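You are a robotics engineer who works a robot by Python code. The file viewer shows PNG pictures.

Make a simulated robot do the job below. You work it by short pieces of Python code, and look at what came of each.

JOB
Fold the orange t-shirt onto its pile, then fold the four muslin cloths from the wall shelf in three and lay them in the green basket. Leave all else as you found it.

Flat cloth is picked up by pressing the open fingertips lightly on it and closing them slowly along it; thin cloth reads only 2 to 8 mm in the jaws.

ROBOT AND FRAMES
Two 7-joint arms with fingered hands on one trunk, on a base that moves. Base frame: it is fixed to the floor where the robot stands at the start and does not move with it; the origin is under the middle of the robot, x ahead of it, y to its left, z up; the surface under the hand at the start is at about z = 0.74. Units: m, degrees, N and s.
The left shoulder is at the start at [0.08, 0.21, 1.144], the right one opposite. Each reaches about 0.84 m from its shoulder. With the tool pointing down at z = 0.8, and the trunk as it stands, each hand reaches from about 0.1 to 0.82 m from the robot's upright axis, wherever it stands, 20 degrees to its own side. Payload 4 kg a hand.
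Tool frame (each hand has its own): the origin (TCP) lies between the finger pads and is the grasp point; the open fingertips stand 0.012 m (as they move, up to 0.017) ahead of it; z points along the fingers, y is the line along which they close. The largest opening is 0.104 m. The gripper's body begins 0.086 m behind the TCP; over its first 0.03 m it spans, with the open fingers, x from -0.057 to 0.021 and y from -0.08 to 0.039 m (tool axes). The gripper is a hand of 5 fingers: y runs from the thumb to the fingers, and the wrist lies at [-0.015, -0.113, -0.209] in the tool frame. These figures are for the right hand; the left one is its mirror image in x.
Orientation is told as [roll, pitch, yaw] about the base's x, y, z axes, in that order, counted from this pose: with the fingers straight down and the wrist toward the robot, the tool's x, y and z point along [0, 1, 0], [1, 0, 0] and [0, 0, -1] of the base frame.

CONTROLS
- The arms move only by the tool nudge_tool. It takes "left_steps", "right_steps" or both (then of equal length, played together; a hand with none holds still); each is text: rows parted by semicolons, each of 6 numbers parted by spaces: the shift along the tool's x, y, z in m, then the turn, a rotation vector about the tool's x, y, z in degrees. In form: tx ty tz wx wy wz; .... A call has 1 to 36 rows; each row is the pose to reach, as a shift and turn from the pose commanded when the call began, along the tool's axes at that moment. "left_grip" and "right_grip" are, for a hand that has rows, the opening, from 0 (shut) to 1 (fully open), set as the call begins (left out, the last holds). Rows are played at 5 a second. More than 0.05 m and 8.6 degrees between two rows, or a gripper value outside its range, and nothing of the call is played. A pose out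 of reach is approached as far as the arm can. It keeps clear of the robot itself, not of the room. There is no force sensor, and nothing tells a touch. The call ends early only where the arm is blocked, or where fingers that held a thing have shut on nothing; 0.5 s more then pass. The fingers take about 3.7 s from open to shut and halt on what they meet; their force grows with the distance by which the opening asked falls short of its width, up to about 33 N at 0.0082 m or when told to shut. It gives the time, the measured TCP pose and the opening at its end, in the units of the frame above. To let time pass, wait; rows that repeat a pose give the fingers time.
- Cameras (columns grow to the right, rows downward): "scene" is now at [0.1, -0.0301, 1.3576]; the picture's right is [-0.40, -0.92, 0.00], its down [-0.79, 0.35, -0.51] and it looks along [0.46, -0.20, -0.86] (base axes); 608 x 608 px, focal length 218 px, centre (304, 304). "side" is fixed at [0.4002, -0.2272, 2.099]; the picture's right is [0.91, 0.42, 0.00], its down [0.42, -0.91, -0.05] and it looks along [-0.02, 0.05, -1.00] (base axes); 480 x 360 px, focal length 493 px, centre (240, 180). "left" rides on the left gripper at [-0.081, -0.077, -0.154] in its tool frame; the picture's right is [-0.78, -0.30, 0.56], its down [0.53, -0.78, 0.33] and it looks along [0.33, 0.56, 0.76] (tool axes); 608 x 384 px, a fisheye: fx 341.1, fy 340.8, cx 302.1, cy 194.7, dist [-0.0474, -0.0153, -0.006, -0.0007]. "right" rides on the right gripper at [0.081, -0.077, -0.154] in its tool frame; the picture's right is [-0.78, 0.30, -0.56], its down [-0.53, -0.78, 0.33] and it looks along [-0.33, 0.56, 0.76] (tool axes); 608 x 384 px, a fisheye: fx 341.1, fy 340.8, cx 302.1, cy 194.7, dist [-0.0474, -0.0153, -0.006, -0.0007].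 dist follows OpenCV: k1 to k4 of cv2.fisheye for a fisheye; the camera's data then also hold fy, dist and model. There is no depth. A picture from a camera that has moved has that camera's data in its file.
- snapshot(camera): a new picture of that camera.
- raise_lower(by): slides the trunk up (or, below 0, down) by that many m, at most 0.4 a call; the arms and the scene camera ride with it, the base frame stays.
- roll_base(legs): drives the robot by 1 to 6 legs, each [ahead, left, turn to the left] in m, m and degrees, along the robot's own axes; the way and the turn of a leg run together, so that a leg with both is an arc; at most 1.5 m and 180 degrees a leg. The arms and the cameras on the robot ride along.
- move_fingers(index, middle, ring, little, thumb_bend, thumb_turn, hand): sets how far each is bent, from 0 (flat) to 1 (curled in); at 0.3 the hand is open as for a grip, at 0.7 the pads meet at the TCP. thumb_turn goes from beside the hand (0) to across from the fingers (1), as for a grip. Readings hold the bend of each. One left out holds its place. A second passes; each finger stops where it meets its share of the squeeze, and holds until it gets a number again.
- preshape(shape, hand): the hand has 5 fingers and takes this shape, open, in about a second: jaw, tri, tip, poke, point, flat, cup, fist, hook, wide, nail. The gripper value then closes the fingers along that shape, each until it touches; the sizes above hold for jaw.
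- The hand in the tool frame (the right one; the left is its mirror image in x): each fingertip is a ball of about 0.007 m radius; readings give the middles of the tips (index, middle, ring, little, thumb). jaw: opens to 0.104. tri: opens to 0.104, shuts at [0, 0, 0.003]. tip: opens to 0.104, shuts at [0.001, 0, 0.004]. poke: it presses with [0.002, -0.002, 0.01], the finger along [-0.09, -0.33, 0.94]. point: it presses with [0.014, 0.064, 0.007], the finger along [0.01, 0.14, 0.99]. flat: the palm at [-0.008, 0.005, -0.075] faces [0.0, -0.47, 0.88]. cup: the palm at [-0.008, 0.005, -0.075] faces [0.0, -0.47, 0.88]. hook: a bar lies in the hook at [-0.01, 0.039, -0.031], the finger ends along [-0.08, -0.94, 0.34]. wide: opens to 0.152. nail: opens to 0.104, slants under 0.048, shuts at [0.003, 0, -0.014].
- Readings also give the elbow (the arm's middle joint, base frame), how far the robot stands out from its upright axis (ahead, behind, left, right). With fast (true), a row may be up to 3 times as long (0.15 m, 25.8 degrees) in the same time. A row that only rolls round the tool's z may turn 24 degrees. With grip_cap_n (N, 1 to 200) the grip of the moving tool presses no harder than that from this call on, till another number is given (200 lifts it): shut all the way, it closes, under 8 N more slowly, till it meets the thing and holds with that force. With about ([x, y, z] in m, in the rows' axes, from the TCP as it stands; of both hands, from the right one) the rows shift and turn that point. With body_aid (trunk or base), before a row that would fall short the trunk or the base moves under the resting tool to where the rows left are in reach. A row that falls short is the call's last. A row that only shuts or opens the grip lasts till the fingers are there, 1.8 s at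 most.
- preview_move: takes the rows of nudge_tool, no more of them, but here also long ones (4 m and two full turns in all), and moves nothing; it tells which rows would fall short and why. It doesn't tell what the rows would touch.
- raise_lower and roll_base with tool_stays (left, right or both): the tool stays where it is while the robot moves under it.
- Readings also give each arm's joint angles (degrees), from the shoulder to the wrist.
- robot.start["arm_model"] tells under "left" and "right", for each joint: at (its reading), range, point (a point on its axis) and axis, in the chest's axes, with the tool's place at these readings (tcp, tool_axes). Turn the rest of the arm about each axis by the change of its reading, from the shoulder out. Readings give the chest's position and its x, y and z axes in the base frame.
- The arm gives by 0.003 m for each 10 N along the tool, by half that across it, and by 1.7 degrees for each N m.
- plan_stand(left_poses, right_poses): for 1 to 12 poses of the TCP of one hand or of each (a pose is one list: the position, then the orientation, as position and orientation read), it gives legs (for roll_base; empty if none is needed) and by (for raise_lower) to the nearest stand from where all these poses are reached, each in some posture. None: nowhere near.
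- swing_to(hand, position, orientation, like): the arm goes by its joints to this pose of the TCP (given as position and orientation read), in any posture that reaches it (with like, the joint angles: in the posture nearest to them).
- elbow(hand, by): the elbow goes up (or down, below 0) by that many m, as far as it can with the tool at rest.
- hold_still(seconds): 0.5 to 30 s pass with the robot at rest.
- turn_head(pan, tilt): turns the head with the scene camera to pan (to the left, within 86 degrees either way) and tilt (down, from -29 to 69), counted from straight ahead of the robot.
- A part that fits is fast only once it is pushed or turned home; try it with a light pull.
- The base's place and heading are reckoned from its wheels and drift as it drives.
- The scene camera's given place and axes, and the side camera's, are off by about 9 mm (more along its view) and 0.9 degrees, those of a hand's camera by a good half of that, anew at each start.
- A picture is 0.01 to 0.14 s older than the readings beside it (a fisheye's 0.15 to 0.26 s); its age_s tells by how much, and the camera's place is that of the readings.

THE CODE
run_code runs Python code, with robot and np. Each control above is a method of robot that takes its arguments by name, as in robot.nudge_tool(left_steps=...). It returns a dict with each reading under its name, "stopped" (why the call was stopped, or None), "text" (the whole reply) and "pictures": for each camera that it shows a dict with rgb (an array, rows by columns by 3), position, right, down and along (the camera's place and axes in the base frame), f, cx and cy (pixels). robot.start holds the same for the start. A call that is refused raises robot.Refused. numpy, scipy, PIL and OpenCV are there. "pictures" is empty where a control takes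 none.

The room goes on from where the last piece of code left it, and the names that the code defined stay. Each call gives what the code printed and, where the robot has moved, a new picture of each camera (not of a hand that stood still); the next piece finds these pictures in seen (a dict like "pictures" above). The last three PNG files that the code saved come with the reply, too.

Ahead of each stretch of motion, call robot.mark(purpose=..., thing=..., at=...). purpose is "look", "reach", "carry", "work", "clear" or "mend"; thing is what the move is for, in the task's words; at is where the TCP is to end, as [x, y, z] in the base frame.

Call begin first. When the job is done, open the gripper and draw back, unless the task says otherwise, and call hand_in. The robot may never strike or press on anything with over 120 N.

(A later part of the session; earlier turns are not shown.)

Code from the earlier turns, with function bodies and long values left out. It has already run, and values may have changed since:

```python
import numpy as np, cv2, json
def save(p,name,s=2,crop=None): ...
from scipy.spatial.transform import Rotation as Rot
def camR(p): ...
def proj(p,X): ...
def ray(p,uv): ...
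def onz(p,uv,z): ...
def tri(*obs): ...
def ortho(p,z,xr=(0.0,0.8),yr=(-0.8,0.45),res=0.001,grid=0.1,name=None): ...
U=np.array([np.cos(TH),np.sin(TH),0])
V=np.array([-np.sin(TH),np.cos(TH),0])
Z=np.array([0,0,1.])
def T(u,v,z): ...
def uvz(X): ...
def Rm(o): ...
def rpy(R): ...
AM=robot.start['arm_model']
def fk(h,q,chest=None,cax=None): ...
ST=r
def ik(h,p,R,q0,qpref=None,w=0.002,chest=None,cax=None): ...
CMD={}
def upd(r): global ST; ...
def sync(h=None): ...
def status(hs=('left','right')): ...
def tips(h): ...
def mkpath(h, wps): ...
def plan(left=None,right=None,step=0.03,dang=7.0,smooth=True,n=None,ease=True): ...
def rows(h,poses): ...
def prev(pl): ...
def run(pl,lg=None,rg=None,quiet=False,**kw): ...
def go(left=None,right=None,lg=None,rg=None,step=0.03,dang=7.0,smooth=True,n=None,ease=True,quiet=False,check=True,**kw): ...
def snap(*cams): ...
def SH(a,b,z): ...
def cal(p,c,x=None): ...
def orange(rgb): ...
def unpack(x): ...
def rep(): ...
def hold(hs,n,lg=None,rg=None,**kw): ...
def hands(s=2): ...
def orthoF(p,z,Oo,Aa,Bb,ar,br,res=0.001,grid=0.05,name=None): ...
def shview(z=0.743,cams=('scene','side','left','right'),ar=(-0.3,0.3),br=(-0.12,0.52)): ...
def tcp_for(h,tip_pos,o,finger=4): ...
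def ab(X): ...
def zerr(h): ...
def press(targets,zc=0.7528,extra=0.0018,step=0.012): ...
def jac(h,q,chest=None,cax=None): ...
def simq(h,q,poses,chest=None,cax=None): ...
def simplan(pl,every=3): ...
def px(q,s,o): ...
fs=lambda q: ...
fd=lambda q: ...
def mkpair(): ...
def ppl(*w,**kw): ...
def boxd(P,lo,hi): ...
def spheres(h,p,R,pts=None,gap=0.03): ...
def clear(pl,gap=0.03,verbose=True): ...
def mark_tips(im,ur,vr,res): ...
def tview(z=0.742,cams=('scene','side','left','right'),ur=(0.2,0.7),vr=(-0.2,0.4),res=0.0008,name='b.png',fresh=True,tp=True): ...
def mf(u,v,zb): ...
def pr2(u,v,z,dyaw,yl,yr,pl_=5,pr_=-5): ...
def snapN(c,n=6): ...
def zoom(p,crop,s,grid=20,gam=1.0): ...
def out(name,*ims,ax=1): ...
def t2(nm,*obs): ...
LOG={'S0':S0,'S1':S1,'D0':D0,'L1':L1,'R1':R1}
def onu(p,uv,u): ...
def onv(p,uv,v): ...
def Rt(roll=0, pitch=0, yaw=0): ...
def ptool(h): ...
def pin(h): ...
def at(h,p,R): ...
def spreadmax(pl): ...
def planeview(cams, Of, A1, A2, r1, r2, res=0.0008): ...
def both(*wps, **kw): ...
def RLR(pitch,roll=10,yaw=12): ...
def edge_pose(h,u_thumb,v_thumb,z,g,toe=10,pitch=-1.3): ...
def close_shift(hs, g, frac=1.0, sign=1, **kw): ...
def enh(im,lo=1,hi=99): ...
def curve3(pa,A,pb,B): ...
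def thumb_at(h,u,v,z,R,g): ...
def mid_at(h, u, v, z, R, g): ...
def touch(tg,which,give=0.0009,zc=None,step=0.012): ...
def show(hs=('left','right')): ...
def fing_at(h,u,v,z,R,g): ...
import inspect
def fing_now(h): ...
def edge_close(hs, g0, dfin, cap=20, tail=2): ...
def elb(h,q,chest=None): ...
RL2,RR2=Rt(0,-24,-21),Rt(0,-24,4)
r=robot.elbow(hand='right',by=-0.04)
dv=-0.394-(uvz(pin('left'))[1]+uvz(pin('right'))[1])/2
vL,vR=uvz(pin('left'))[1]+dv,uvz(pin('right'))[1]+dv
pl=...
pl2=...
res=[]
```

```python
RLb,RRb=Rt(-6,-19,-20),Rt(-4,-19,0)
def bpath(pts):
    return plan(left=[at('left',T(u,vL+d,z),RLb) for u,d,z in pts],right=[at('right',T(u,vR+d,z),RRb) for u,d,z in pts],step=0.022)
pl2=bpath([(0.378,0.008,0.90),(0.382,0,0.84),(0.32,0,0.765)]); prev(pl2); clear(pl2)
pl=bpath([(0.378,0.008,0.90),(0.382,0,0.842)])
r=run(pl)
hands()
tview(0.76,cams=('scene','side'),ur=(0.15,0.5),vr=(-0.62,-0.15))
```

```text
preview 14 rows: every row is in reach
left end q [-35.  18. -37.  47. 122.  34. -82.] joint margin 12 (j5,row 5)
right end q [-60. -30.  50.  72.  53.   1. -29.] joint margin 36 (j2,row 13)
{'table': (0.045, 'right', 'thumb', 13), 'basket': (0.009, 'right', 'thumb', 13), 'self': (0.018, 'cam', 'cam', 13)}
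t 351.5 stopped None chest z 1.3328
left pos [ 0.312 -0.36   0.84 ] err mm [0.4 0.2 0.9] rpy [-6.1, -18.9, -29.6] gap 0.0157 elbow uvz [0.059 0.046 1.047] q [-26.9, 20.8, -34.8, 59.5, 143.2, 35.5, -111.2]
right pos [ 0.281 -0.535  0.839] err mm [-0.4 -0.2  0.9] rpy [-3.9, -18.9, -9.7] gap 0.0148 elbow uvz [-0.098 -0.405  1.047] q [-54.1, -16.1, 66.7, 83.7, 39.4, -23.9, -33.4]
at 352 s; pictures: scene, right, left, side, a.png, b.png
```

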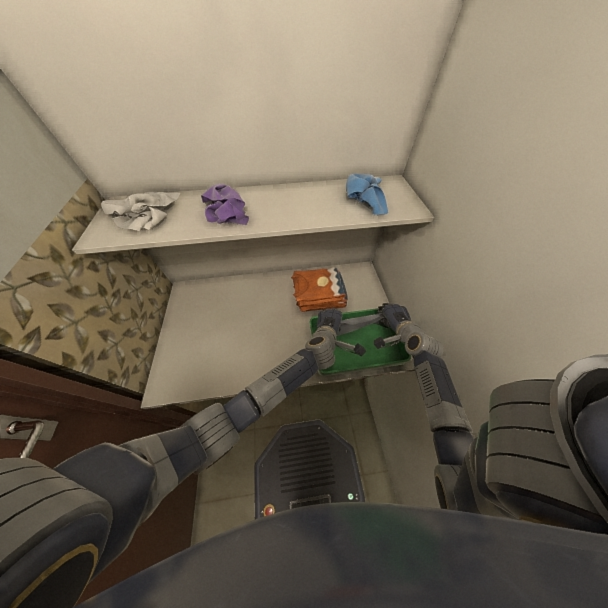

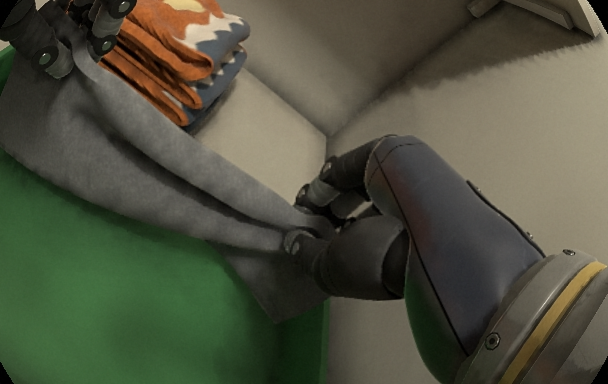

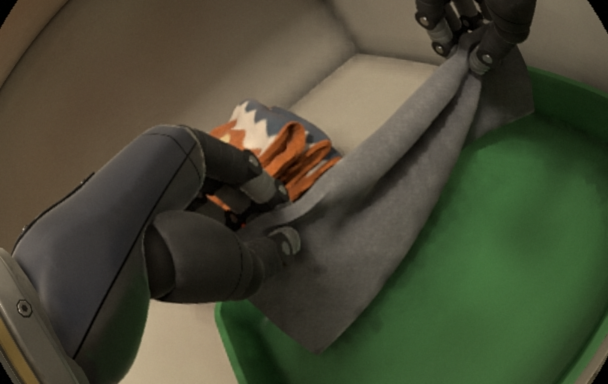

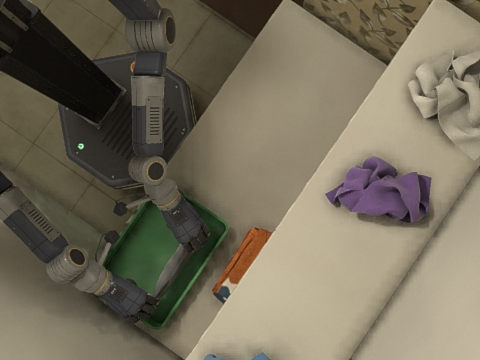

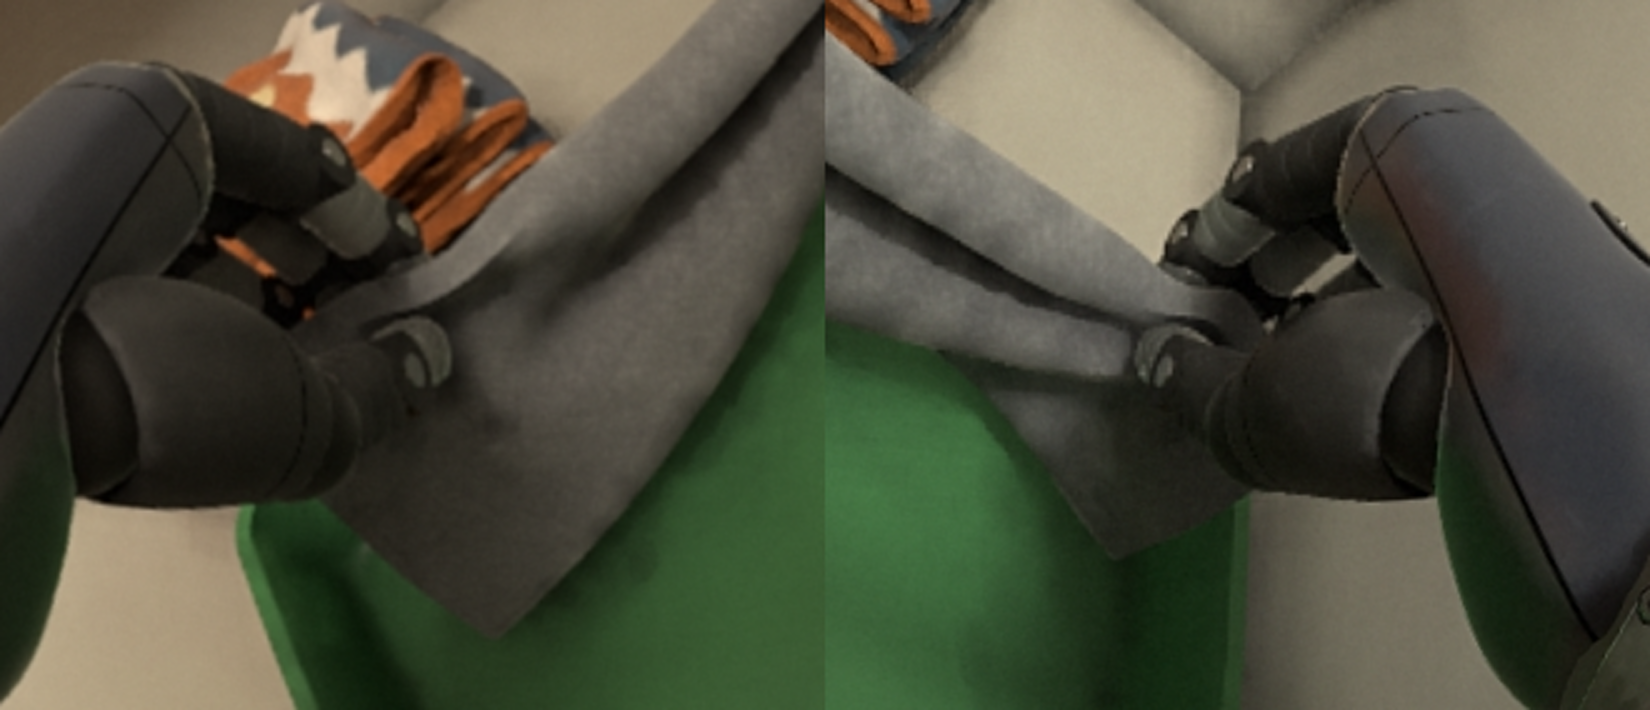

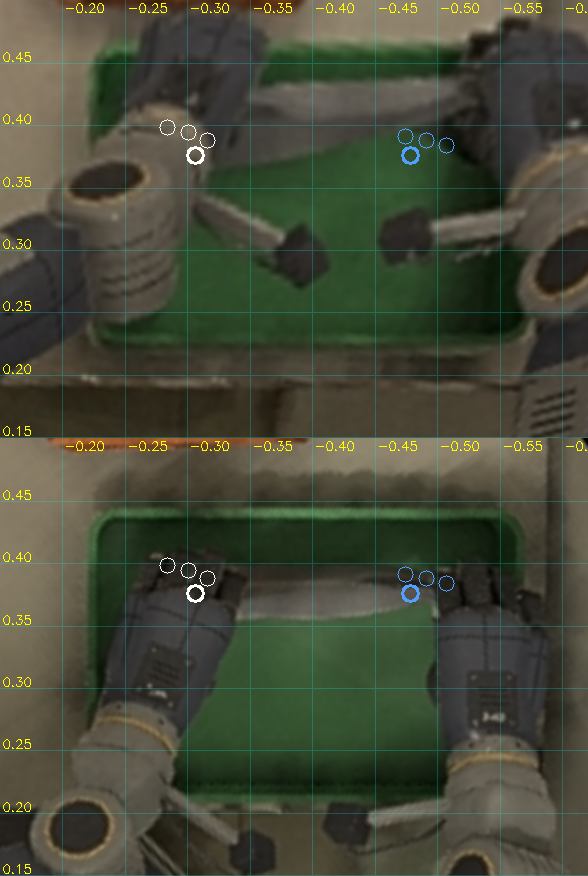

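```python
Lp,Rp=snap('left','right')
Lp=cal(Lp,'left'); Rp=cal(Rp,'right')
t2('Rcorner',(Rp,(277,323)),(Lp,(534,112)))
for z in (0.745,0.755,0.765):
    print(z,'Lcorner',uvz(onz(Lp,(317,353),z)),'mid',uvz(onz(Lp,(420,222),z)),uvz(onz(Rp,(120,215),z)),'R',uvz(onz(Rp,(277,323),z)))
for z in (0.745,0.755,0.765): print(np.linalg.norm(onz(Lp,(317,353),z)-pin('left')))
```

```text
Rcorner [ 0.358 -0.518  0.779] [0.5 0.5]
0.745 Lcorner [ 0.376 -0.259  0.745] mid [ 0.401 -0.391  0.745] [ 0.393 -0.387  0.745] R [ 0.379 -0.542  0.745]
0.755 Lcorner [ 0.369 -0.263  0.755] mid [ 0.394 -0.388  0.755] [ 0.386 -0.387  0.755] R [ 0.373 -0.534  0.755]
0.765 Lcorner [ 0.363 -0.266  0.765] mid [ 0.386 -0.385  0.765] [ 0.379 -0.387  0.765] R [ 0.366 -0.527  0.765]
0.10857608428710525
0.09893881619502005
0.08994503559260543
at 352 s; pictures: none, as the robot has not moved
```

```python
RLe,RRe=Rt(-6,-14,-20),Rt(-4,-14,0)
pts=[(0.398,0.832,RLb,RRb),(0.392,0.815,RLb,RRb),(0.355,0.786,RLb,RRb),(0.308,0.766,RLe,RRe)]
pl=plan(left=[at('left',T(u,vL,z),a) for u,z,a,b in pts],right=[at('right',T(u,vR,z),b) for u,z,a,b in pts],step=0.016)
prev(pl); c=clear(pl)
if c>0.002:
    r=run(pl); hands()
    tview(0.75,cams=('scene','side','left','right'),ur=(0.2,0.46),vr=(-0.58,-0.2))
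```

```text
preview 10 rows: every row is in reach
left end q [-35.  17. -35.  51. 134.  36. -95.] joint margin 21 (j5,row 0)
right end q [-46. -25.  50.  76.  51. -12. -39.] joint margin 41 (j2,row 9)
{'basket': (0.005, 'right', 'thumb', 9), 'self': (0.014, 'cam', 'cam', 9)}
t 354.3 stopped None chest z 1.3329
left pos [ 0.239 -0.348  0.765] err mm [ 0.7 -0.3  1.4] rpy [-6.0, -14.1, -29.5] gap 0.0157 elbow uvz [0.038 0.044 1.041] q [-35.1, 16.9, -34.8, 51.9, 134.0, 36.0, -95.2]
right pos [ 0.207 -0.522  0.764] err mm [-0.6 -0.2  1.4] rpy [-3.9, -13.9, -9.9] gap 0.0148 elbow uvz [-0.139 -0.435  1.068] q [-46.2, -25.5, 49.1, 77.1, 48.4, -11.8, -35.4]
at 354 s; pictures: scene, right, left, side, a.png, b.png
```

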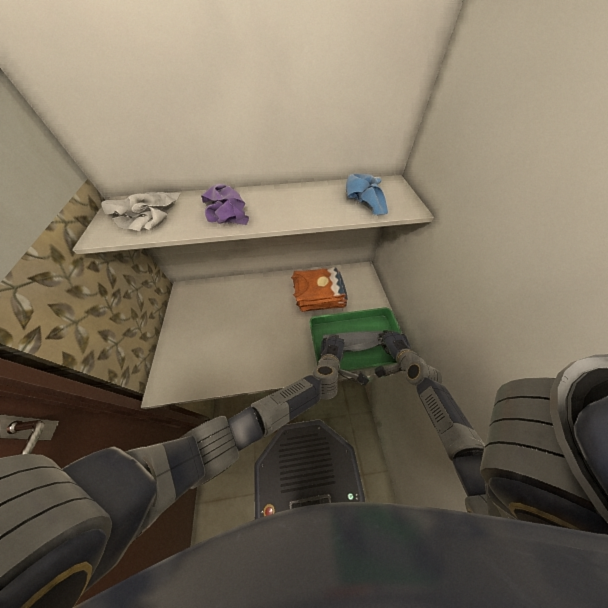

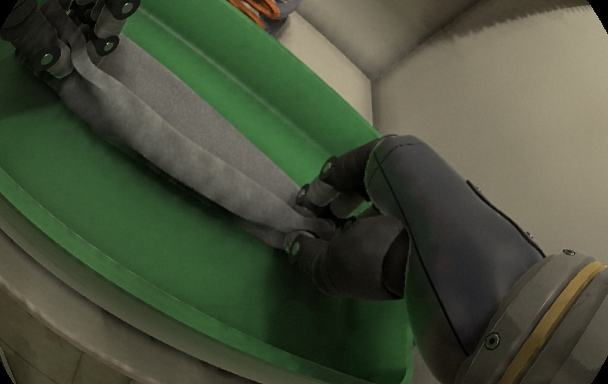

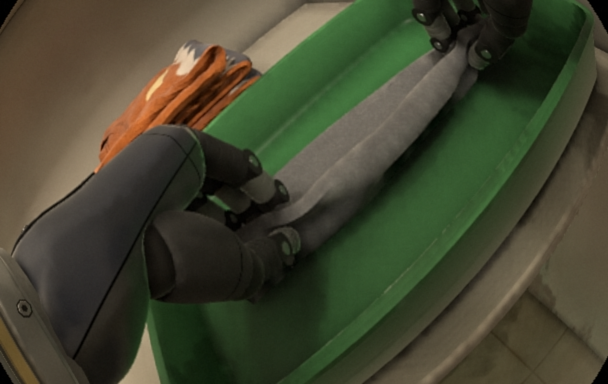

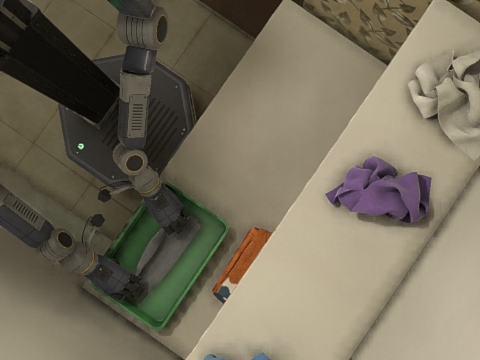

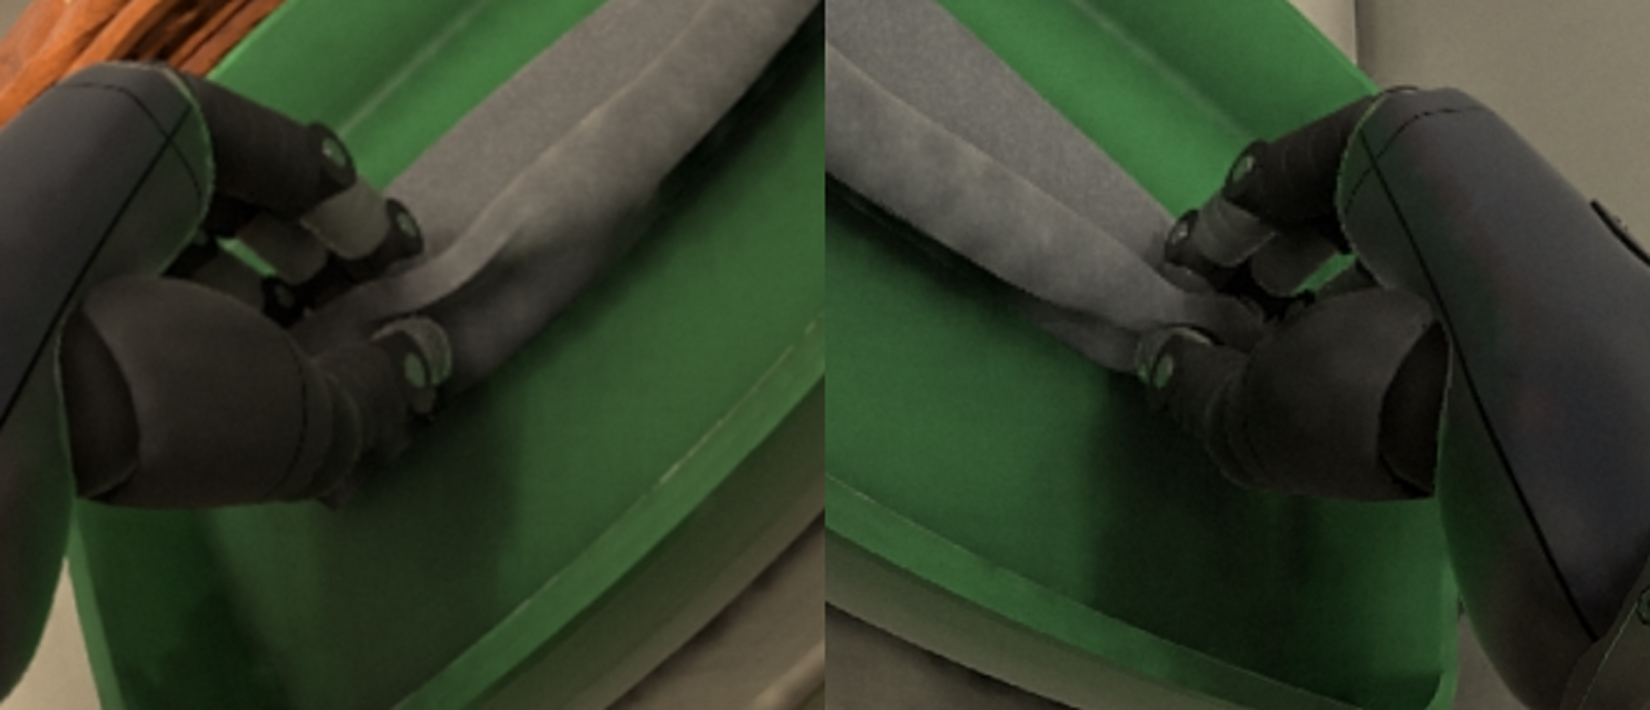

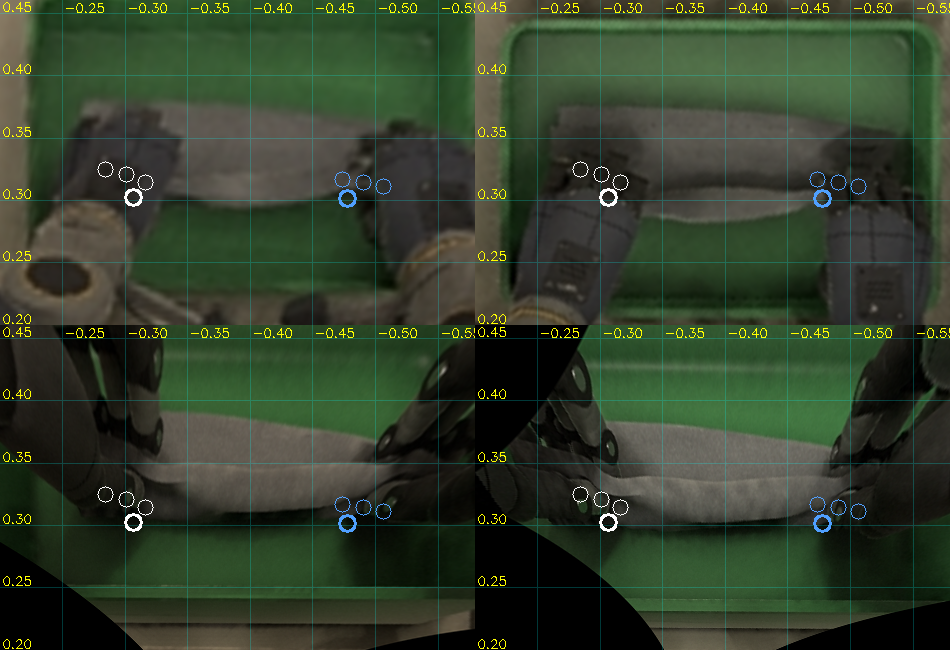

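```python
robot.mark(purpose='clear',thing='grey muslin cloth',at=list(map(float,T(0.26,-0.45,0.88))))
pl_,Rl_=CMD['left']; pr_,Rr_=CMD['right']
offs=[0.001*Z,0.002*Z,0.003*Z,0.004*Z,0.005*Z,-0.006*U+0.011*Z,-0.016*U+0.021*Z,-0.028*U+0.035*Z,-0.04*U+0.055*Z,-0.048*U+0.08*Z,-0.052*U+0.10*Z]
pl={'left':[(pl_+o,Rl_) for o in offs],'right':[(pr_+o,Rr_) for o in offs]}
prev(pl); c=clear(pl)
r=run(pl,lg=0.24,rg=0.24); hands()
tview(0.75,cams=('scene','side','left','right'),ur=(0.2,0.46),vr=(-0.58,-0.2),tp=False)
```

```text
preview 11 rows: every row is in reach
left end q [ -34.    8.  -36.   80.  143.   53. -113.] joint margin 21 (j5,row 10)
right end q [-27. -37.  40. 103.  41. -25. -27.] joint margin 29 (j2,row 10)
{'basket': (0.005, 'right', 'thumb', 0), 'self': (0.014, 'cam', 'cam', 10)}
t 357.0 stopped None chest z 1.3329
left pos [ 0.188 -0.339  0.865] err mm [ 0.5 -0.5  1.5] rpy [-6.0, -14.1, -29.5] gap 0.0252 elbow uvz [0.002 0.07  1.034] q [-34.9, 8.4, -35.3, 80.2, 142.4, 53.6, -112.9]
right pos [ 0.156 -0.513  0.865] err mm [-0.8  0.3  1.8] rpy [-3.9, -13.9, -9.9] gap 0.0248 elbow uvz [-0.21  -0.417  1.104] q [-26.4, -37.2, 39.3, 103.7, 40.8, -24.9, -26.7]
at 357 s; pictures: scene, right, left, side, a.png, b.png
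```

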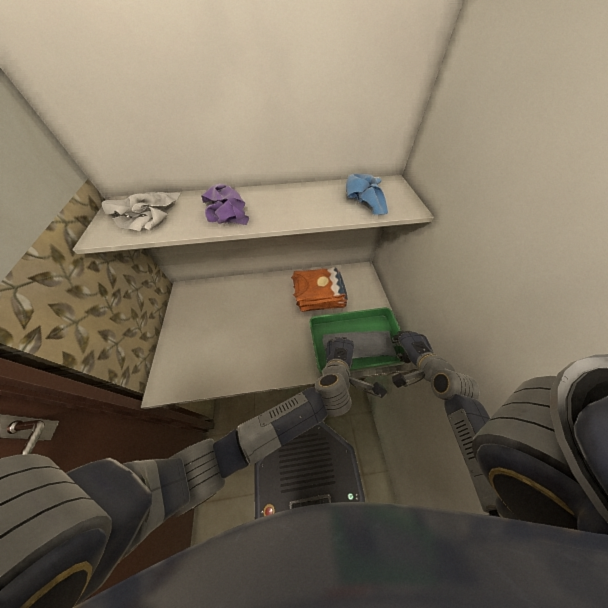

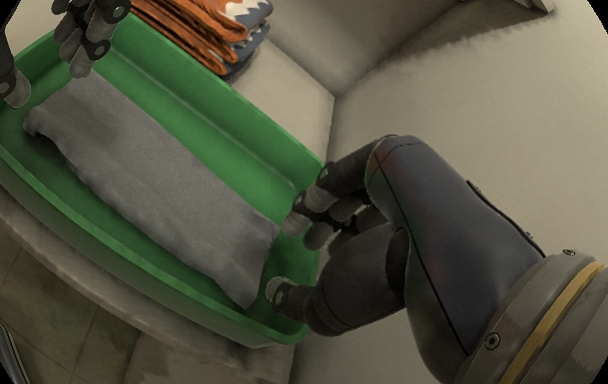

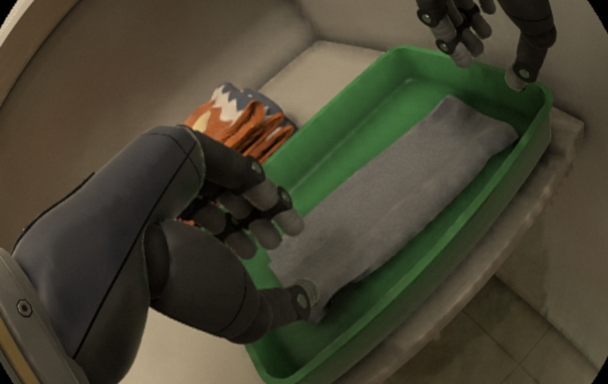

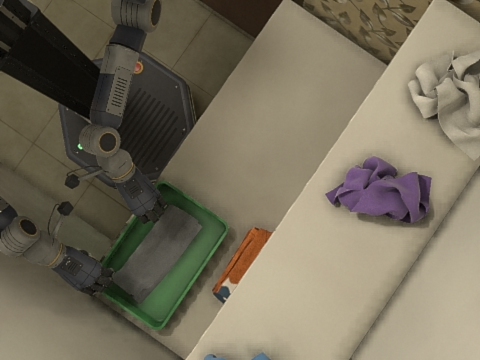

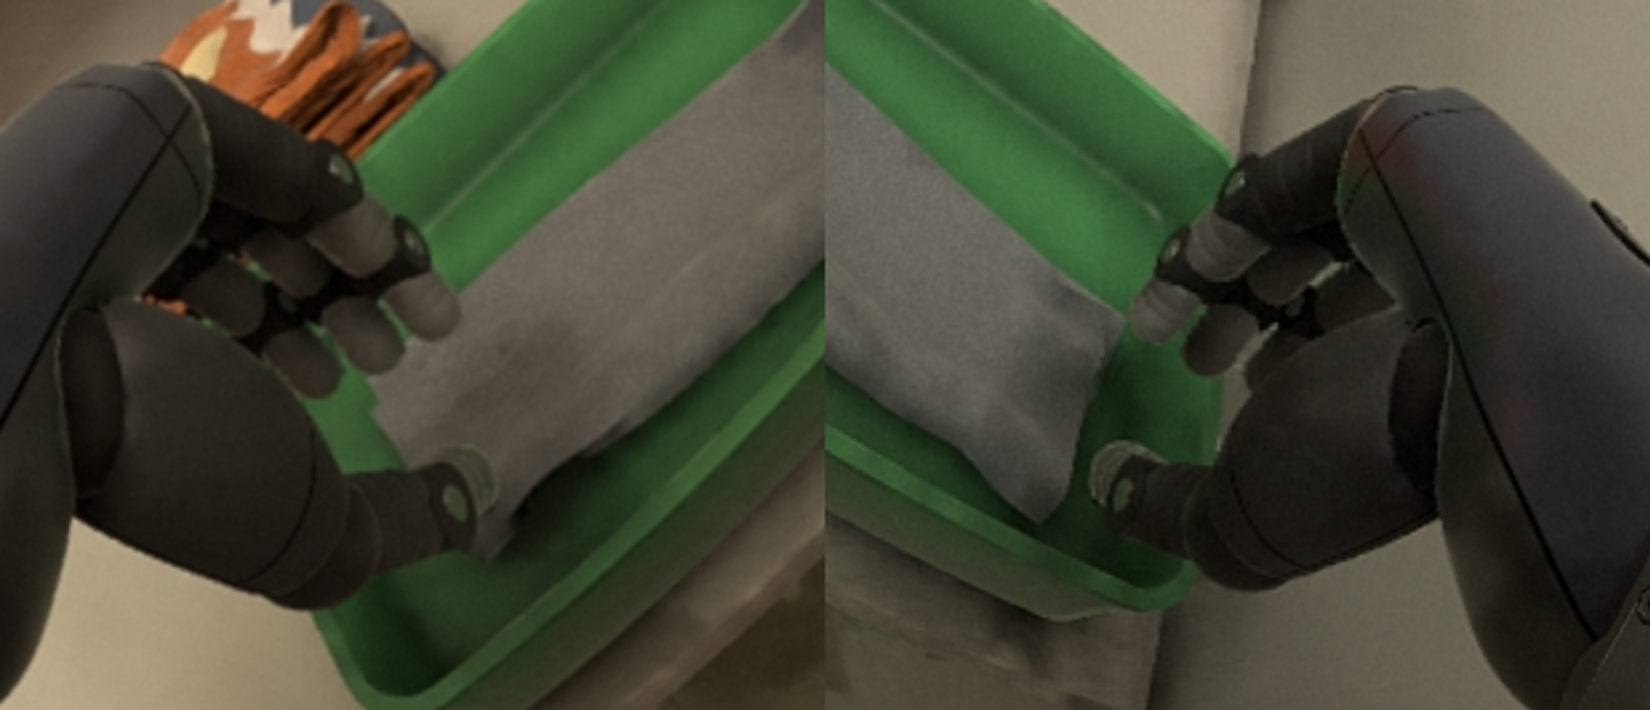

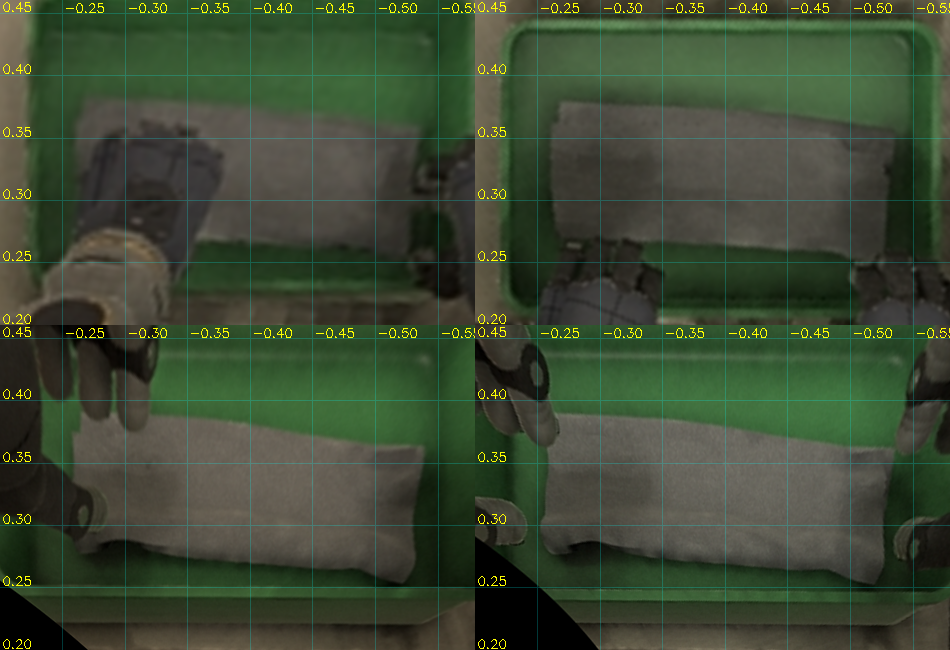

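```python
print({k:(type(v).__name__) for k,v in LOG.items()})
S=snapN('scene',8); D=snapN('side',8)
print(S['position'],uvz(S['position']))
out('a.png',zoom(D,(310,140,450,240),8),zoom(D,(395,35,480,170),6))
out('b.png',zoom(S,(95,180,260,240),8),zoom(S,(335,165,400,225),8))
```

```text
{'S0': 'dict', 'S1': 'dict', 'D0': 'dict', 'L1': 'dict', 'R1': 'dict'}
[-0.024 -0.144  1.552] [ 0.    -0.146  1.552]
at 357 s; pictures: a.png, b.png
```

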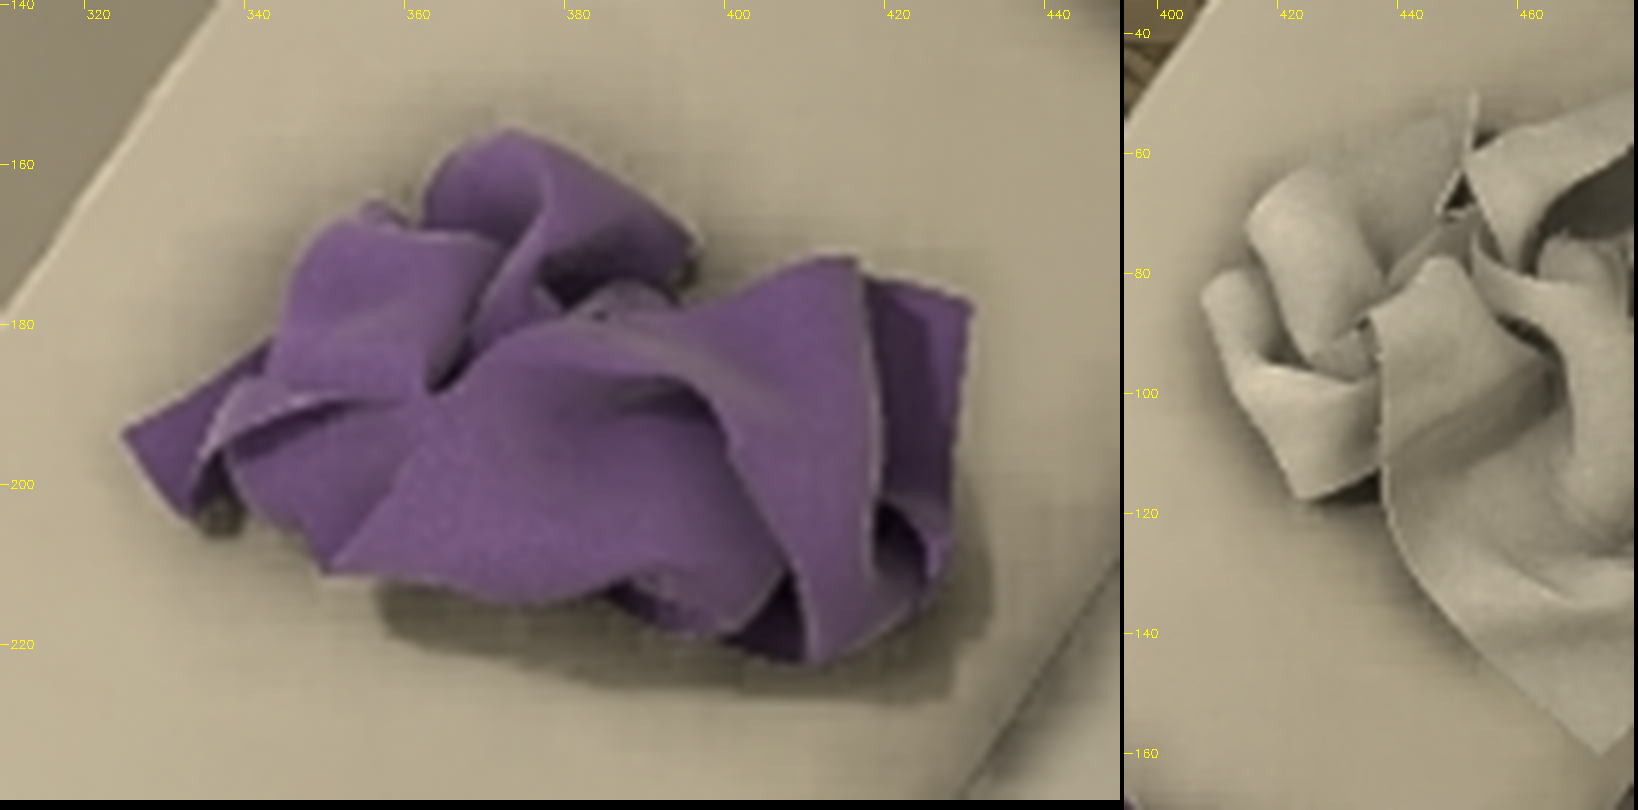

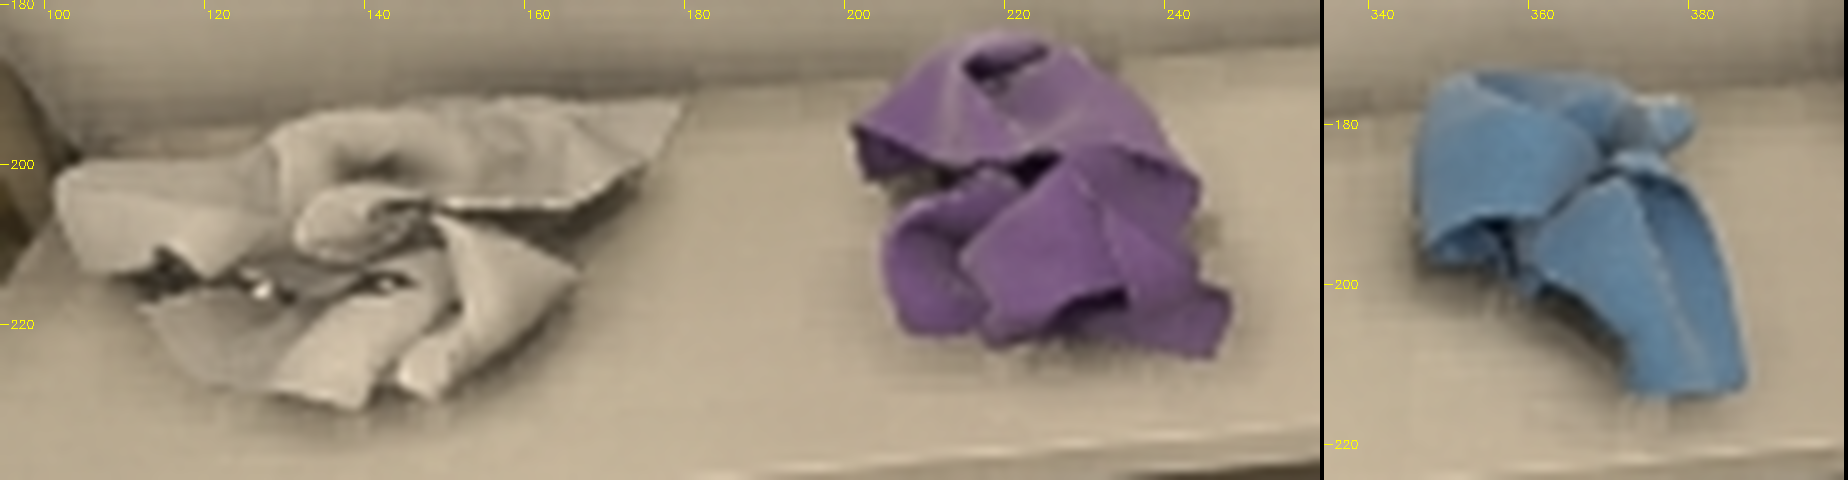

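```python
ch=np.array(ST['chest position'])+0.11*Z
C=T(0.606,-0.057,1.199)
a=np.cos(np.radians(41))*U+np.sin(np.radians(41))*V
Rpre=Rt(0,-52,41); Ppre=C-0.125*a+0.035*Z
RLw=Rt(-50,-10,-30); PLw=T(0.24,0.12,1.05)
# model the moves as they will be after the trunk has risen
CM0={h:(CMD[h][0]+0.11*Z,CMD[h][1]) for h in CMD}
sv=dict(CMD); CMD.update(CM0)
pl=plan(left=[(T(0.24,-0.12,1.0),Rt(-20,-14,-25)),(T(0.24,0.03,1.03),Rt(-38,-12,-28)),(PLw,RLw)],
        right=[(T(0.30,-0.38,1.08),Rt(0,-28,12)),(T(0.39,-0.25,1.225),Rt(0,-46,32)),(Ppre,Rpre)],step=0.035)
CMD.update(sv)
print(len(pl['left']))
for h in ('left','right'):
    qs=simq(h,ST[h+'_joint angles'],pl[h],chest=ch)
    for k in list(range(0,len(qs),3))+[-1]: print(h,k,np.round(qs[k]),elb(h,qs[k],ch))
```

```text
19
left 0 [ -35.    9.  -37.   80.  149.   47. -122.] [-0.033  0.084  1.144]
left 3 [ -22.   -7.  -26.   94.  175.   35. -161.] [-0.119  0.107  1.148]
left 6 [ -21.  -14.   -2.  101.  219.   44. -205.] [-0.156  0.105  1.157]
left 9 [ -15.  -10.   15.   98.  238.   68. -222.] [-0.138  0.088  1.151]
left 12 [  -7.    0.   27.   89.  241.   91. -228.] [-0.082  0.077  1.143]
left 15 [   1.   11.   33.   79.  236.  107. -231.] [-0.023  0.083  1.145]
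left 18 [   9.   19.   34.   69.  230.  117. -233.] [0.018 0.102 1.155]
left -1 [   9.   19.   34.   69.  230.  117. -233.] [0.018 0.102 1.155]
right 0 [-23. -49.  39. 105.  50. -15. -26.] [-0.2   -0.445  1.257]
right 3 [-27. -51.  38. 112.  53. -13. -27.] [-0.197 -0.464  1.267]
right 6 [-33. -50.  40. 118.  56. -13. -27.] [-0.181 -0.48   1.262]
right 9 [-44. -45.  51. 125.  58. -20. -26.] [-0.138 -0.495  1.238]
right 12 [-64. -35.  67. 121.  63. -24. -30.] [-0.061 -0.492  1.2  ]
right 15 [-96. -26.  91. 109.  62. -25. -32.] [ 0.021 -0.46   1.174]
right 18 [-121.  -37.  103.   94.   71.  -14.  -33.] [ 0.106 -0.473  1.2  ]
right -1 [-121.  -37.  103.   94.   71.  -14.  -33.] [ 0.106 -0.473  1.2  ]
at 357 s; pictures: none, as the robot has not moved
```

```python
RNG=np.array(AM['right']['range'])
def margin(q): 
    q=np.array(q); return float(np.minimum(q-RNG[:,0],RNG[:,1]-q).min())
def postures(h,p,R,chest=None,n=60,seed=0):
    rs=np.random.RandomState(seed); outp=[]
    for i in range(n):
        q0=RNG[:,0]*0.7+rs.rand(7)*(RNG[:,1]-RNG[:,0])*0.7; q0[3]=80
        q=simq(h,q0,[(p,R)]*12,chest=chest)[-1]
        q=(q+180)%360-180
        o=fk(h,q,chest=chest)
        if np.linalg.norm(o[0]-p)<1e-3 and margin(q)>5 and not any(np.abs(q-x).max()<15 for x in outp): outp.append(q)
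    outp.sort(key=lambda q:-margin(q))
    return outp
for h,p,R in (('right',Ppre,Rpre),('left',PLw,RLw)):
    for q in postures(h,p,R,ch,150)[:12]: print(h,np.round(q),round(margin(q)),elb(h,q,ch))
```

```text
right [ 51.  27. -61.  94.  71. -25. -44.] 53 [ 0.088 -0.425  1.171]
right [ 33.  19. -34.  94.  67. -34. -52.] 53 [ 0.076 -0.37   1.154]
right [ 18.  17. -14.  94.  65. -39. -55.] 53 [ 0.072 -0.342  1.151]
right [ -4.  17.  12.  94.  63. -45. -59.] 53 [ 0.07  -0.307  1.15 ]
right [-24.  20.  37.  94.  59. -50. -64.] 53 [ 0.07  -0.271  1.155]
right [-43.  30.  66.  94.  52. -61. -72.] 53 [ 0.077 -0.205  1.178]
right [   4.   16.    2.   94. -116.   43.  122.] 48 [ 0.071 -0.32   1.15 ]
right [  16.   17.  -13.   94. -115.   39.  125.] 47 [ 0.072 -0.34   1.151]
right [ 60.  42. -83.  94.  66.  -9. -24.] 47 [ 0.117 -0.494  1.219]
right [ 60.  56. -96.  94. -54.  -6. 110.] 47 [ 0.149 -0.533  1.277]
right [ 60.  53. -94.  94. -34.  -4.  87.] 47 [ 0.143 -0.527  1.266]
right [  59.   61. -101.   94.  -68.  -10.  129.] 43 [ 0.162 -0.542  1.302]
left [  73.   60. -116.   69.  -35.   63.  120.] 31 [-0.049  0.352  1.303]
left [ 78.  39. -86.  69. 108. -81. -46.] 29 [-0.079  0.273  1.208]
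left [ 78.  40. -88.  69. -71.  80. 134.] 29 [-0.079  0.278  1.212]
left [ 74.  29. -68.  69. -87.  91. 136.] 24 [-0.07   0.226  1.177]
left [  59.   20.  -39.   69.   77. -101.  -45.] 14 [-0.045  0.175  1.156]
left [  40.   17.  -11.   69. -113.  108.  133.] 7 [-0.022  0.143  1.151]
left [  40.   17.  -10.   69.   67. -108.  -47.] 7 [-0.022  0.142  1.151]
left [  5.  77. 141.  69. 104. 102.  68.] 6 [0.223 0.151 1.39 ]
left [-102.  -46.   83.   69.  120.  -74.  -49.] 5 [-0.077  0.306  1.238]
at 357 s; pictures: none, as the robot has not moved
```

```python
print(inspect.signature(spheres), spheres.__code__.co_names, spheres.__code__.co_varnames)
PLw=T(0.22,0.12,1.10); RLw=Rt(-55,-8,-30)
for q in postures('left',PLw,RLw,ch,150)[:8]: print(np.round(q),round(margin(q)),elb('left',q,ch))
def jpath(h,q1,chest=None,n=10):
    q0=np.array(ST[h+'_joint angles'])
    for f in np.linspace(0,1,n+1):
        q=q0+(np.array(q1)-q0)*f; o=fk(h,q,chest=chest)
        w=o[2][5]; w=w[0] if isinstance(w,(tuple,list)) else w
        print('  %.1f tcp'%f,uvz(o[0]),'wrist',uvz(w),'elbow',elb(h,q,chest))
jpath('right',[18,17,-14,94,65,-39,-55],ch)
```

```text
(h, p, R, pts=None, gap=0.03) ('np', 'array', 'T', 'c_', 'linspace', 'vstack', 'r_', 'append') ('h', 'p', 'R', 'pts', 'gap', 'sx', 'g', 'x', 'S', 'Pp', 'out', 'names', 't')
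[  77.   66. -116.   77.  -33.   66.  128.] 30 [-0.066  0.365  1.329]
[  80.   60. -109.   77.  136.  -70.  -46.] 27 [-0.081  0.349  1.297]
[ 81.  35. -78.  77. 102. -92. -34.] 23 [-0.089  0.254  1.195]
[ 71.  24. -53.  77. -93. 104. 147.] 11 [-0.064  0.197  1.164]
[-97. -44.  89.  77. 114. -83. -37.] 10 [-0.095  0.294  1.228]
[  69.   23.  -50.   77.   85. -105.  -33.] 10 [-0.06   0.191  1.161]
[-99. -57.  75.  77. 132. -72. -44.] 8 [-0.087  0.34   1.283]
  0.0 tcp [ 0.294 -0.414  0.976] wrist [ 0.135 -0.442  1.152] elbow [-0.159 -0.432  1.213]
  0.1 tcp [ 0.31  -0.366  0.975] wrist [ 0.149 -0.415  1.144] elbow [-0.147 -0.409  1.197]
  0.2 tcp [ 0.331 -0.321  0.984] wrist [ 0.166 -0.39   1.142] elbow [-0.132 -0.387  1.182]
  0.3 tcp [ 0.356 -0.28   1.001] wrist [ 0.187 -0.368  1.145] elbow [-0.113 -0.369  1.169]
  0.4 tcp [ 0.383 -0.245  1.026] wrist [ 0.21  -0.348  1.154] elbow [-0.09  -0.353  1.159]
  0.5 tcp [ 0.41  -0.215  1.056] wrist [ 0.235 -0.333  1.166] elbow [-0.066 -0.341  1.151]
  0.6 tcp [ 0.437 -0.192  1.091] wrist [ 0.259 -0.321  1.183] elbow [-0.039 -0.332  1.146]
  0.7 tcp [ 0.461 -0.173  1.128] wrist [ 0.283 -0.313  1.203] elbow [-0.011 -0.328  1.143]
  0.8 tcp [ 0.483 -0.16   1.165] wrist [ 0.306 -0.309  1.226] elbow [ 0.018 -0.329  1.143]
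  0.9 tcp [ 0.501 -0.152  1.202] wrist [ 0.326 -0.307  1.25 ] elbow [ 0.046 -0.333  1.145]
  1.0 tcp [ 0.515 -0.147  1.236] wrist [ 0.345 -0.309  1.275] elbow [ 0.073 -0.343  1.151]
at 357 s; pictures: none, as the robot has not moved
```

```python
Ppre=T(0.445,-0.20,1.24)
qR=simq('right',[18,17,-14,94,65,-39,-55],[(Ppre,Rpre)]*8,chest=ch)[-1]; print(np.round(qR))
jpath('right',qR,ch)
PLw=T(0.23,0.10,1.10); RLw=Rt(-48,-12,-30)
qL=simq('left',[60,25,-55,80,102,-85,-40],[(PLw,RLw)]*8,chest=ch)[-1]; print(np.round(qL))
jpath('left',qL,ch)
```

```text
[ 27.   5. -10. 108.  70. -52. -59.]
  0.0 tcp [ 0.294 -0.414  0.976] wrist [ 0.135 -0.442  1.152] elbow [-0.159 -0.432  1.213]
  0.1 tcp [ 0.302 -0.373  0.979] wrist [ 0.143 -0.42   1.15 ] elbow [-0.153 -0.409  1.2  ]
  0.2 tcp [ 0.316 -0.334  0.99 ] wrist [ 0.155 -0.401  1.152] elbow [-0.143 -0.387  1.188]
  0.3 tcp [ 0.334 -0.3    1.009] wrist [ 0.17  -0.384  1.159] elbow [-0.13  -0.368  1.177]
  0.4 tcp [ 0.355 -0.27   1.034] wrist [ 0.186 -0.371  1.169] elbow [-0.114 -0.352  1.168]
  0.5 tcp [ 0.376 -0.247  1.064] wrist [ 0.204 -0.362  1.182] elbow [-0.095 -0.339  1.16 ]
  0.6 tcp [ 0.396 -0.228  1.098] wrist [ 0.221 -0.357  1.198] elbow [-0.075 -0.33   1.153]
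  0.7 tcp [ 0.413 -0.215  1.135] wrist [ 0.238 -0.355  1.217] elbow [-0.053 -0.325  1.148]
  0.8 tcp [ 0.428 -0.207  1.171] wrist [ 0.253 -0.356  1.237] elbow [-0.031 -0.324  1.145]
  0.9 tcp [ 0.438 -0.202  1.207] wrist [ 0.267 -0.359  1.258] elbow [-0.009 -0.326  1.143]
  1.0 tcp [ 0.445 -0.2    1.24 ] wrist [ 0.278 -0.365  1.279] elbow [ 0.012 -0.334  1.143]
[ 77.  21. -61.  84.  86. -97. -36.]
  0.0 tcp [ 0.265 -0.24   0.977] wrist [ 0.113 -0.176  1.149] elbow [-0.036  0.085  1.144]
  0.1 tcp [ 0.337 -0.237  1.029] wrist [ 0.157 -0.146  1.156] elbow [-0.029  0.09   1.145]
  0.2 tcp [ 0.391 -0.22   1.083] wrist [ 0.196 -0.108  1.163] elbow [-0.023  0.097  1.146]
  0.3 tcp [ 0.424 -0.194  1.131] wrist [ 0.228 -0.063  1.169] elbow [-0.018  0.107  1.147]
  0.4 tcp [ 0.437 -0.163  1.166] wrist [ 0.252 -0.013  1.175] elbow [-0.017  0.119  1.148]
  0.5 tcp [ 0.435 -0.128  1.184] wrist [0.267 0.042 1.181] elbow [-0.018  0.132  1.15 ]
  0.6 tcp [ 0.418 -0.09   1.185] wrist [0.272 0.098 1.186] elbow [-0.023  0.146  1.152]
  0.7 tcp [ 0.39  -0.048  1.171] wrist [0.267 0.156 1.191] elbow [-0.031  0.159  1.153]
  0.8 tcp [ 0.349 -0.001  1.147] wrist [0.252 0.212 1.195] elbow [-0.043  0.171  1.156]
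  0.9 tcp [0.296 0.05  1.121] wrist [0.227 0.264 1.199] elbow [-0.058  0.181  1.158]
  1.0 tcp [0.23 0.1  1.1 ] wrist [0.193 0.312 1.202] elbow [-0.077  0.188  1.16 ]
at 357 s; pictures: none, as the robot has not moved
```

```python
def rpy_of(R):
    R0=np.array([[0,1,0],[1,0,0],[0,0,-1.]]).T
    return list(map(float,Rot.from_matrix(R@R0.T).as_euler('xyz',degrees=True)))
print(rpy_of(CMD['left'][1]),ST['left_orientation'])
def swing(h,p,R,like):
    r=robot.swing_to(hand=h,position=list(map(float,p)),orientation=rpy_of(R),like=list(map(float,like)))
    upd(r); sync(h); status((h,)); return r
PLw=T(0.29,0.09,1.07); RLw=Rt(-38,-15,-22)
qL=simq('left',[50,21,-45,84,95,-75,-50],[(PLw,RLw)]*8,chest=ch)[-1]; print(np.round(qL))
jpath('left',qL,ch,5)
assert np.abs(np.array(rpy_of(CMD['left'][1]))-ST['left_orientation']).max()<1.5
robot.mark(purpose='reach',thing='purple muslin cloth',at=list(map(float,C)))
r=robot.raise_lower(by=0.11); upd(r); sync()
swing('left',PLw,RLw,qL)
swing('right',Ppre,Rpre,qR)
Rp=cal(snap('right')[0],'right')
out('a.png',zoom(Rp,(100,0,500,300),4))
```

```text
[-5.999999999999999, -13.999999999999995, -29.699999999999996] [-6.0, -14.1, -29.5]
[ 66.  14. -49.  85.  73. -84. -41.]
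  0.0 tcp [ 0.265 -0.24   0.977] wrist [ 0.113 -0.176  1.149] elbow [-0.036  0.085  1.144]
  0.2 tcp [ 0.387 -0.211  1.071] wrist [ 0.189 -0.109  1.158] elbow [-0.03   0.096  1.145]
  0.4 tcp [ 0.438 -0.153  1.144] wrist [ 0.24  -0.021  1.167] elbow [-0.03   0.11   1.146]
  0.6 tcp [ 0.432 -0.086  1.16 ] wrist [0.261 0.079 1.175] elbow [-0.035  0.125  1.147]
  0.8 tcp [ 0.384 -0.004  1.123] wrist [0.248 0.182 1.183] elbow [-0.047  0.139  1.148]
  1.0 tcp [0.29 0.09 1.07] wrist [0.204 0.277 1.191] elbow [-0.065  0.149  1.149]
t 363.7 stopped None chest z 1.4425
left pos [0.301 0.04  1.07 ] err mm [0. 0. 0.] rpy [-37.9, -15.1, -31.7] gap 0.025 elbow uvz [-0.033  0.096  1.143] q [71.9, 6.3, -33.7, 90.4, 67.0, -95.2, -44.8]
t 367.7 stopped stopped (right hand): the arm was blocked; the commanded pose is now the measured one chest z 1.4431
right pos [ 0.424 -0.235  1.303] err mm [0. 0. 0.] rpy [6.8, -61.3, 25.7] gap 0.0248 elbow uvz [ 0.073 -0.528  1.229] q [55.2, 44.8, -85.7, 102.1, 60.1, -3.0, -10.8]
at 368 s; pictures: scene, right, left, side, a.png
```

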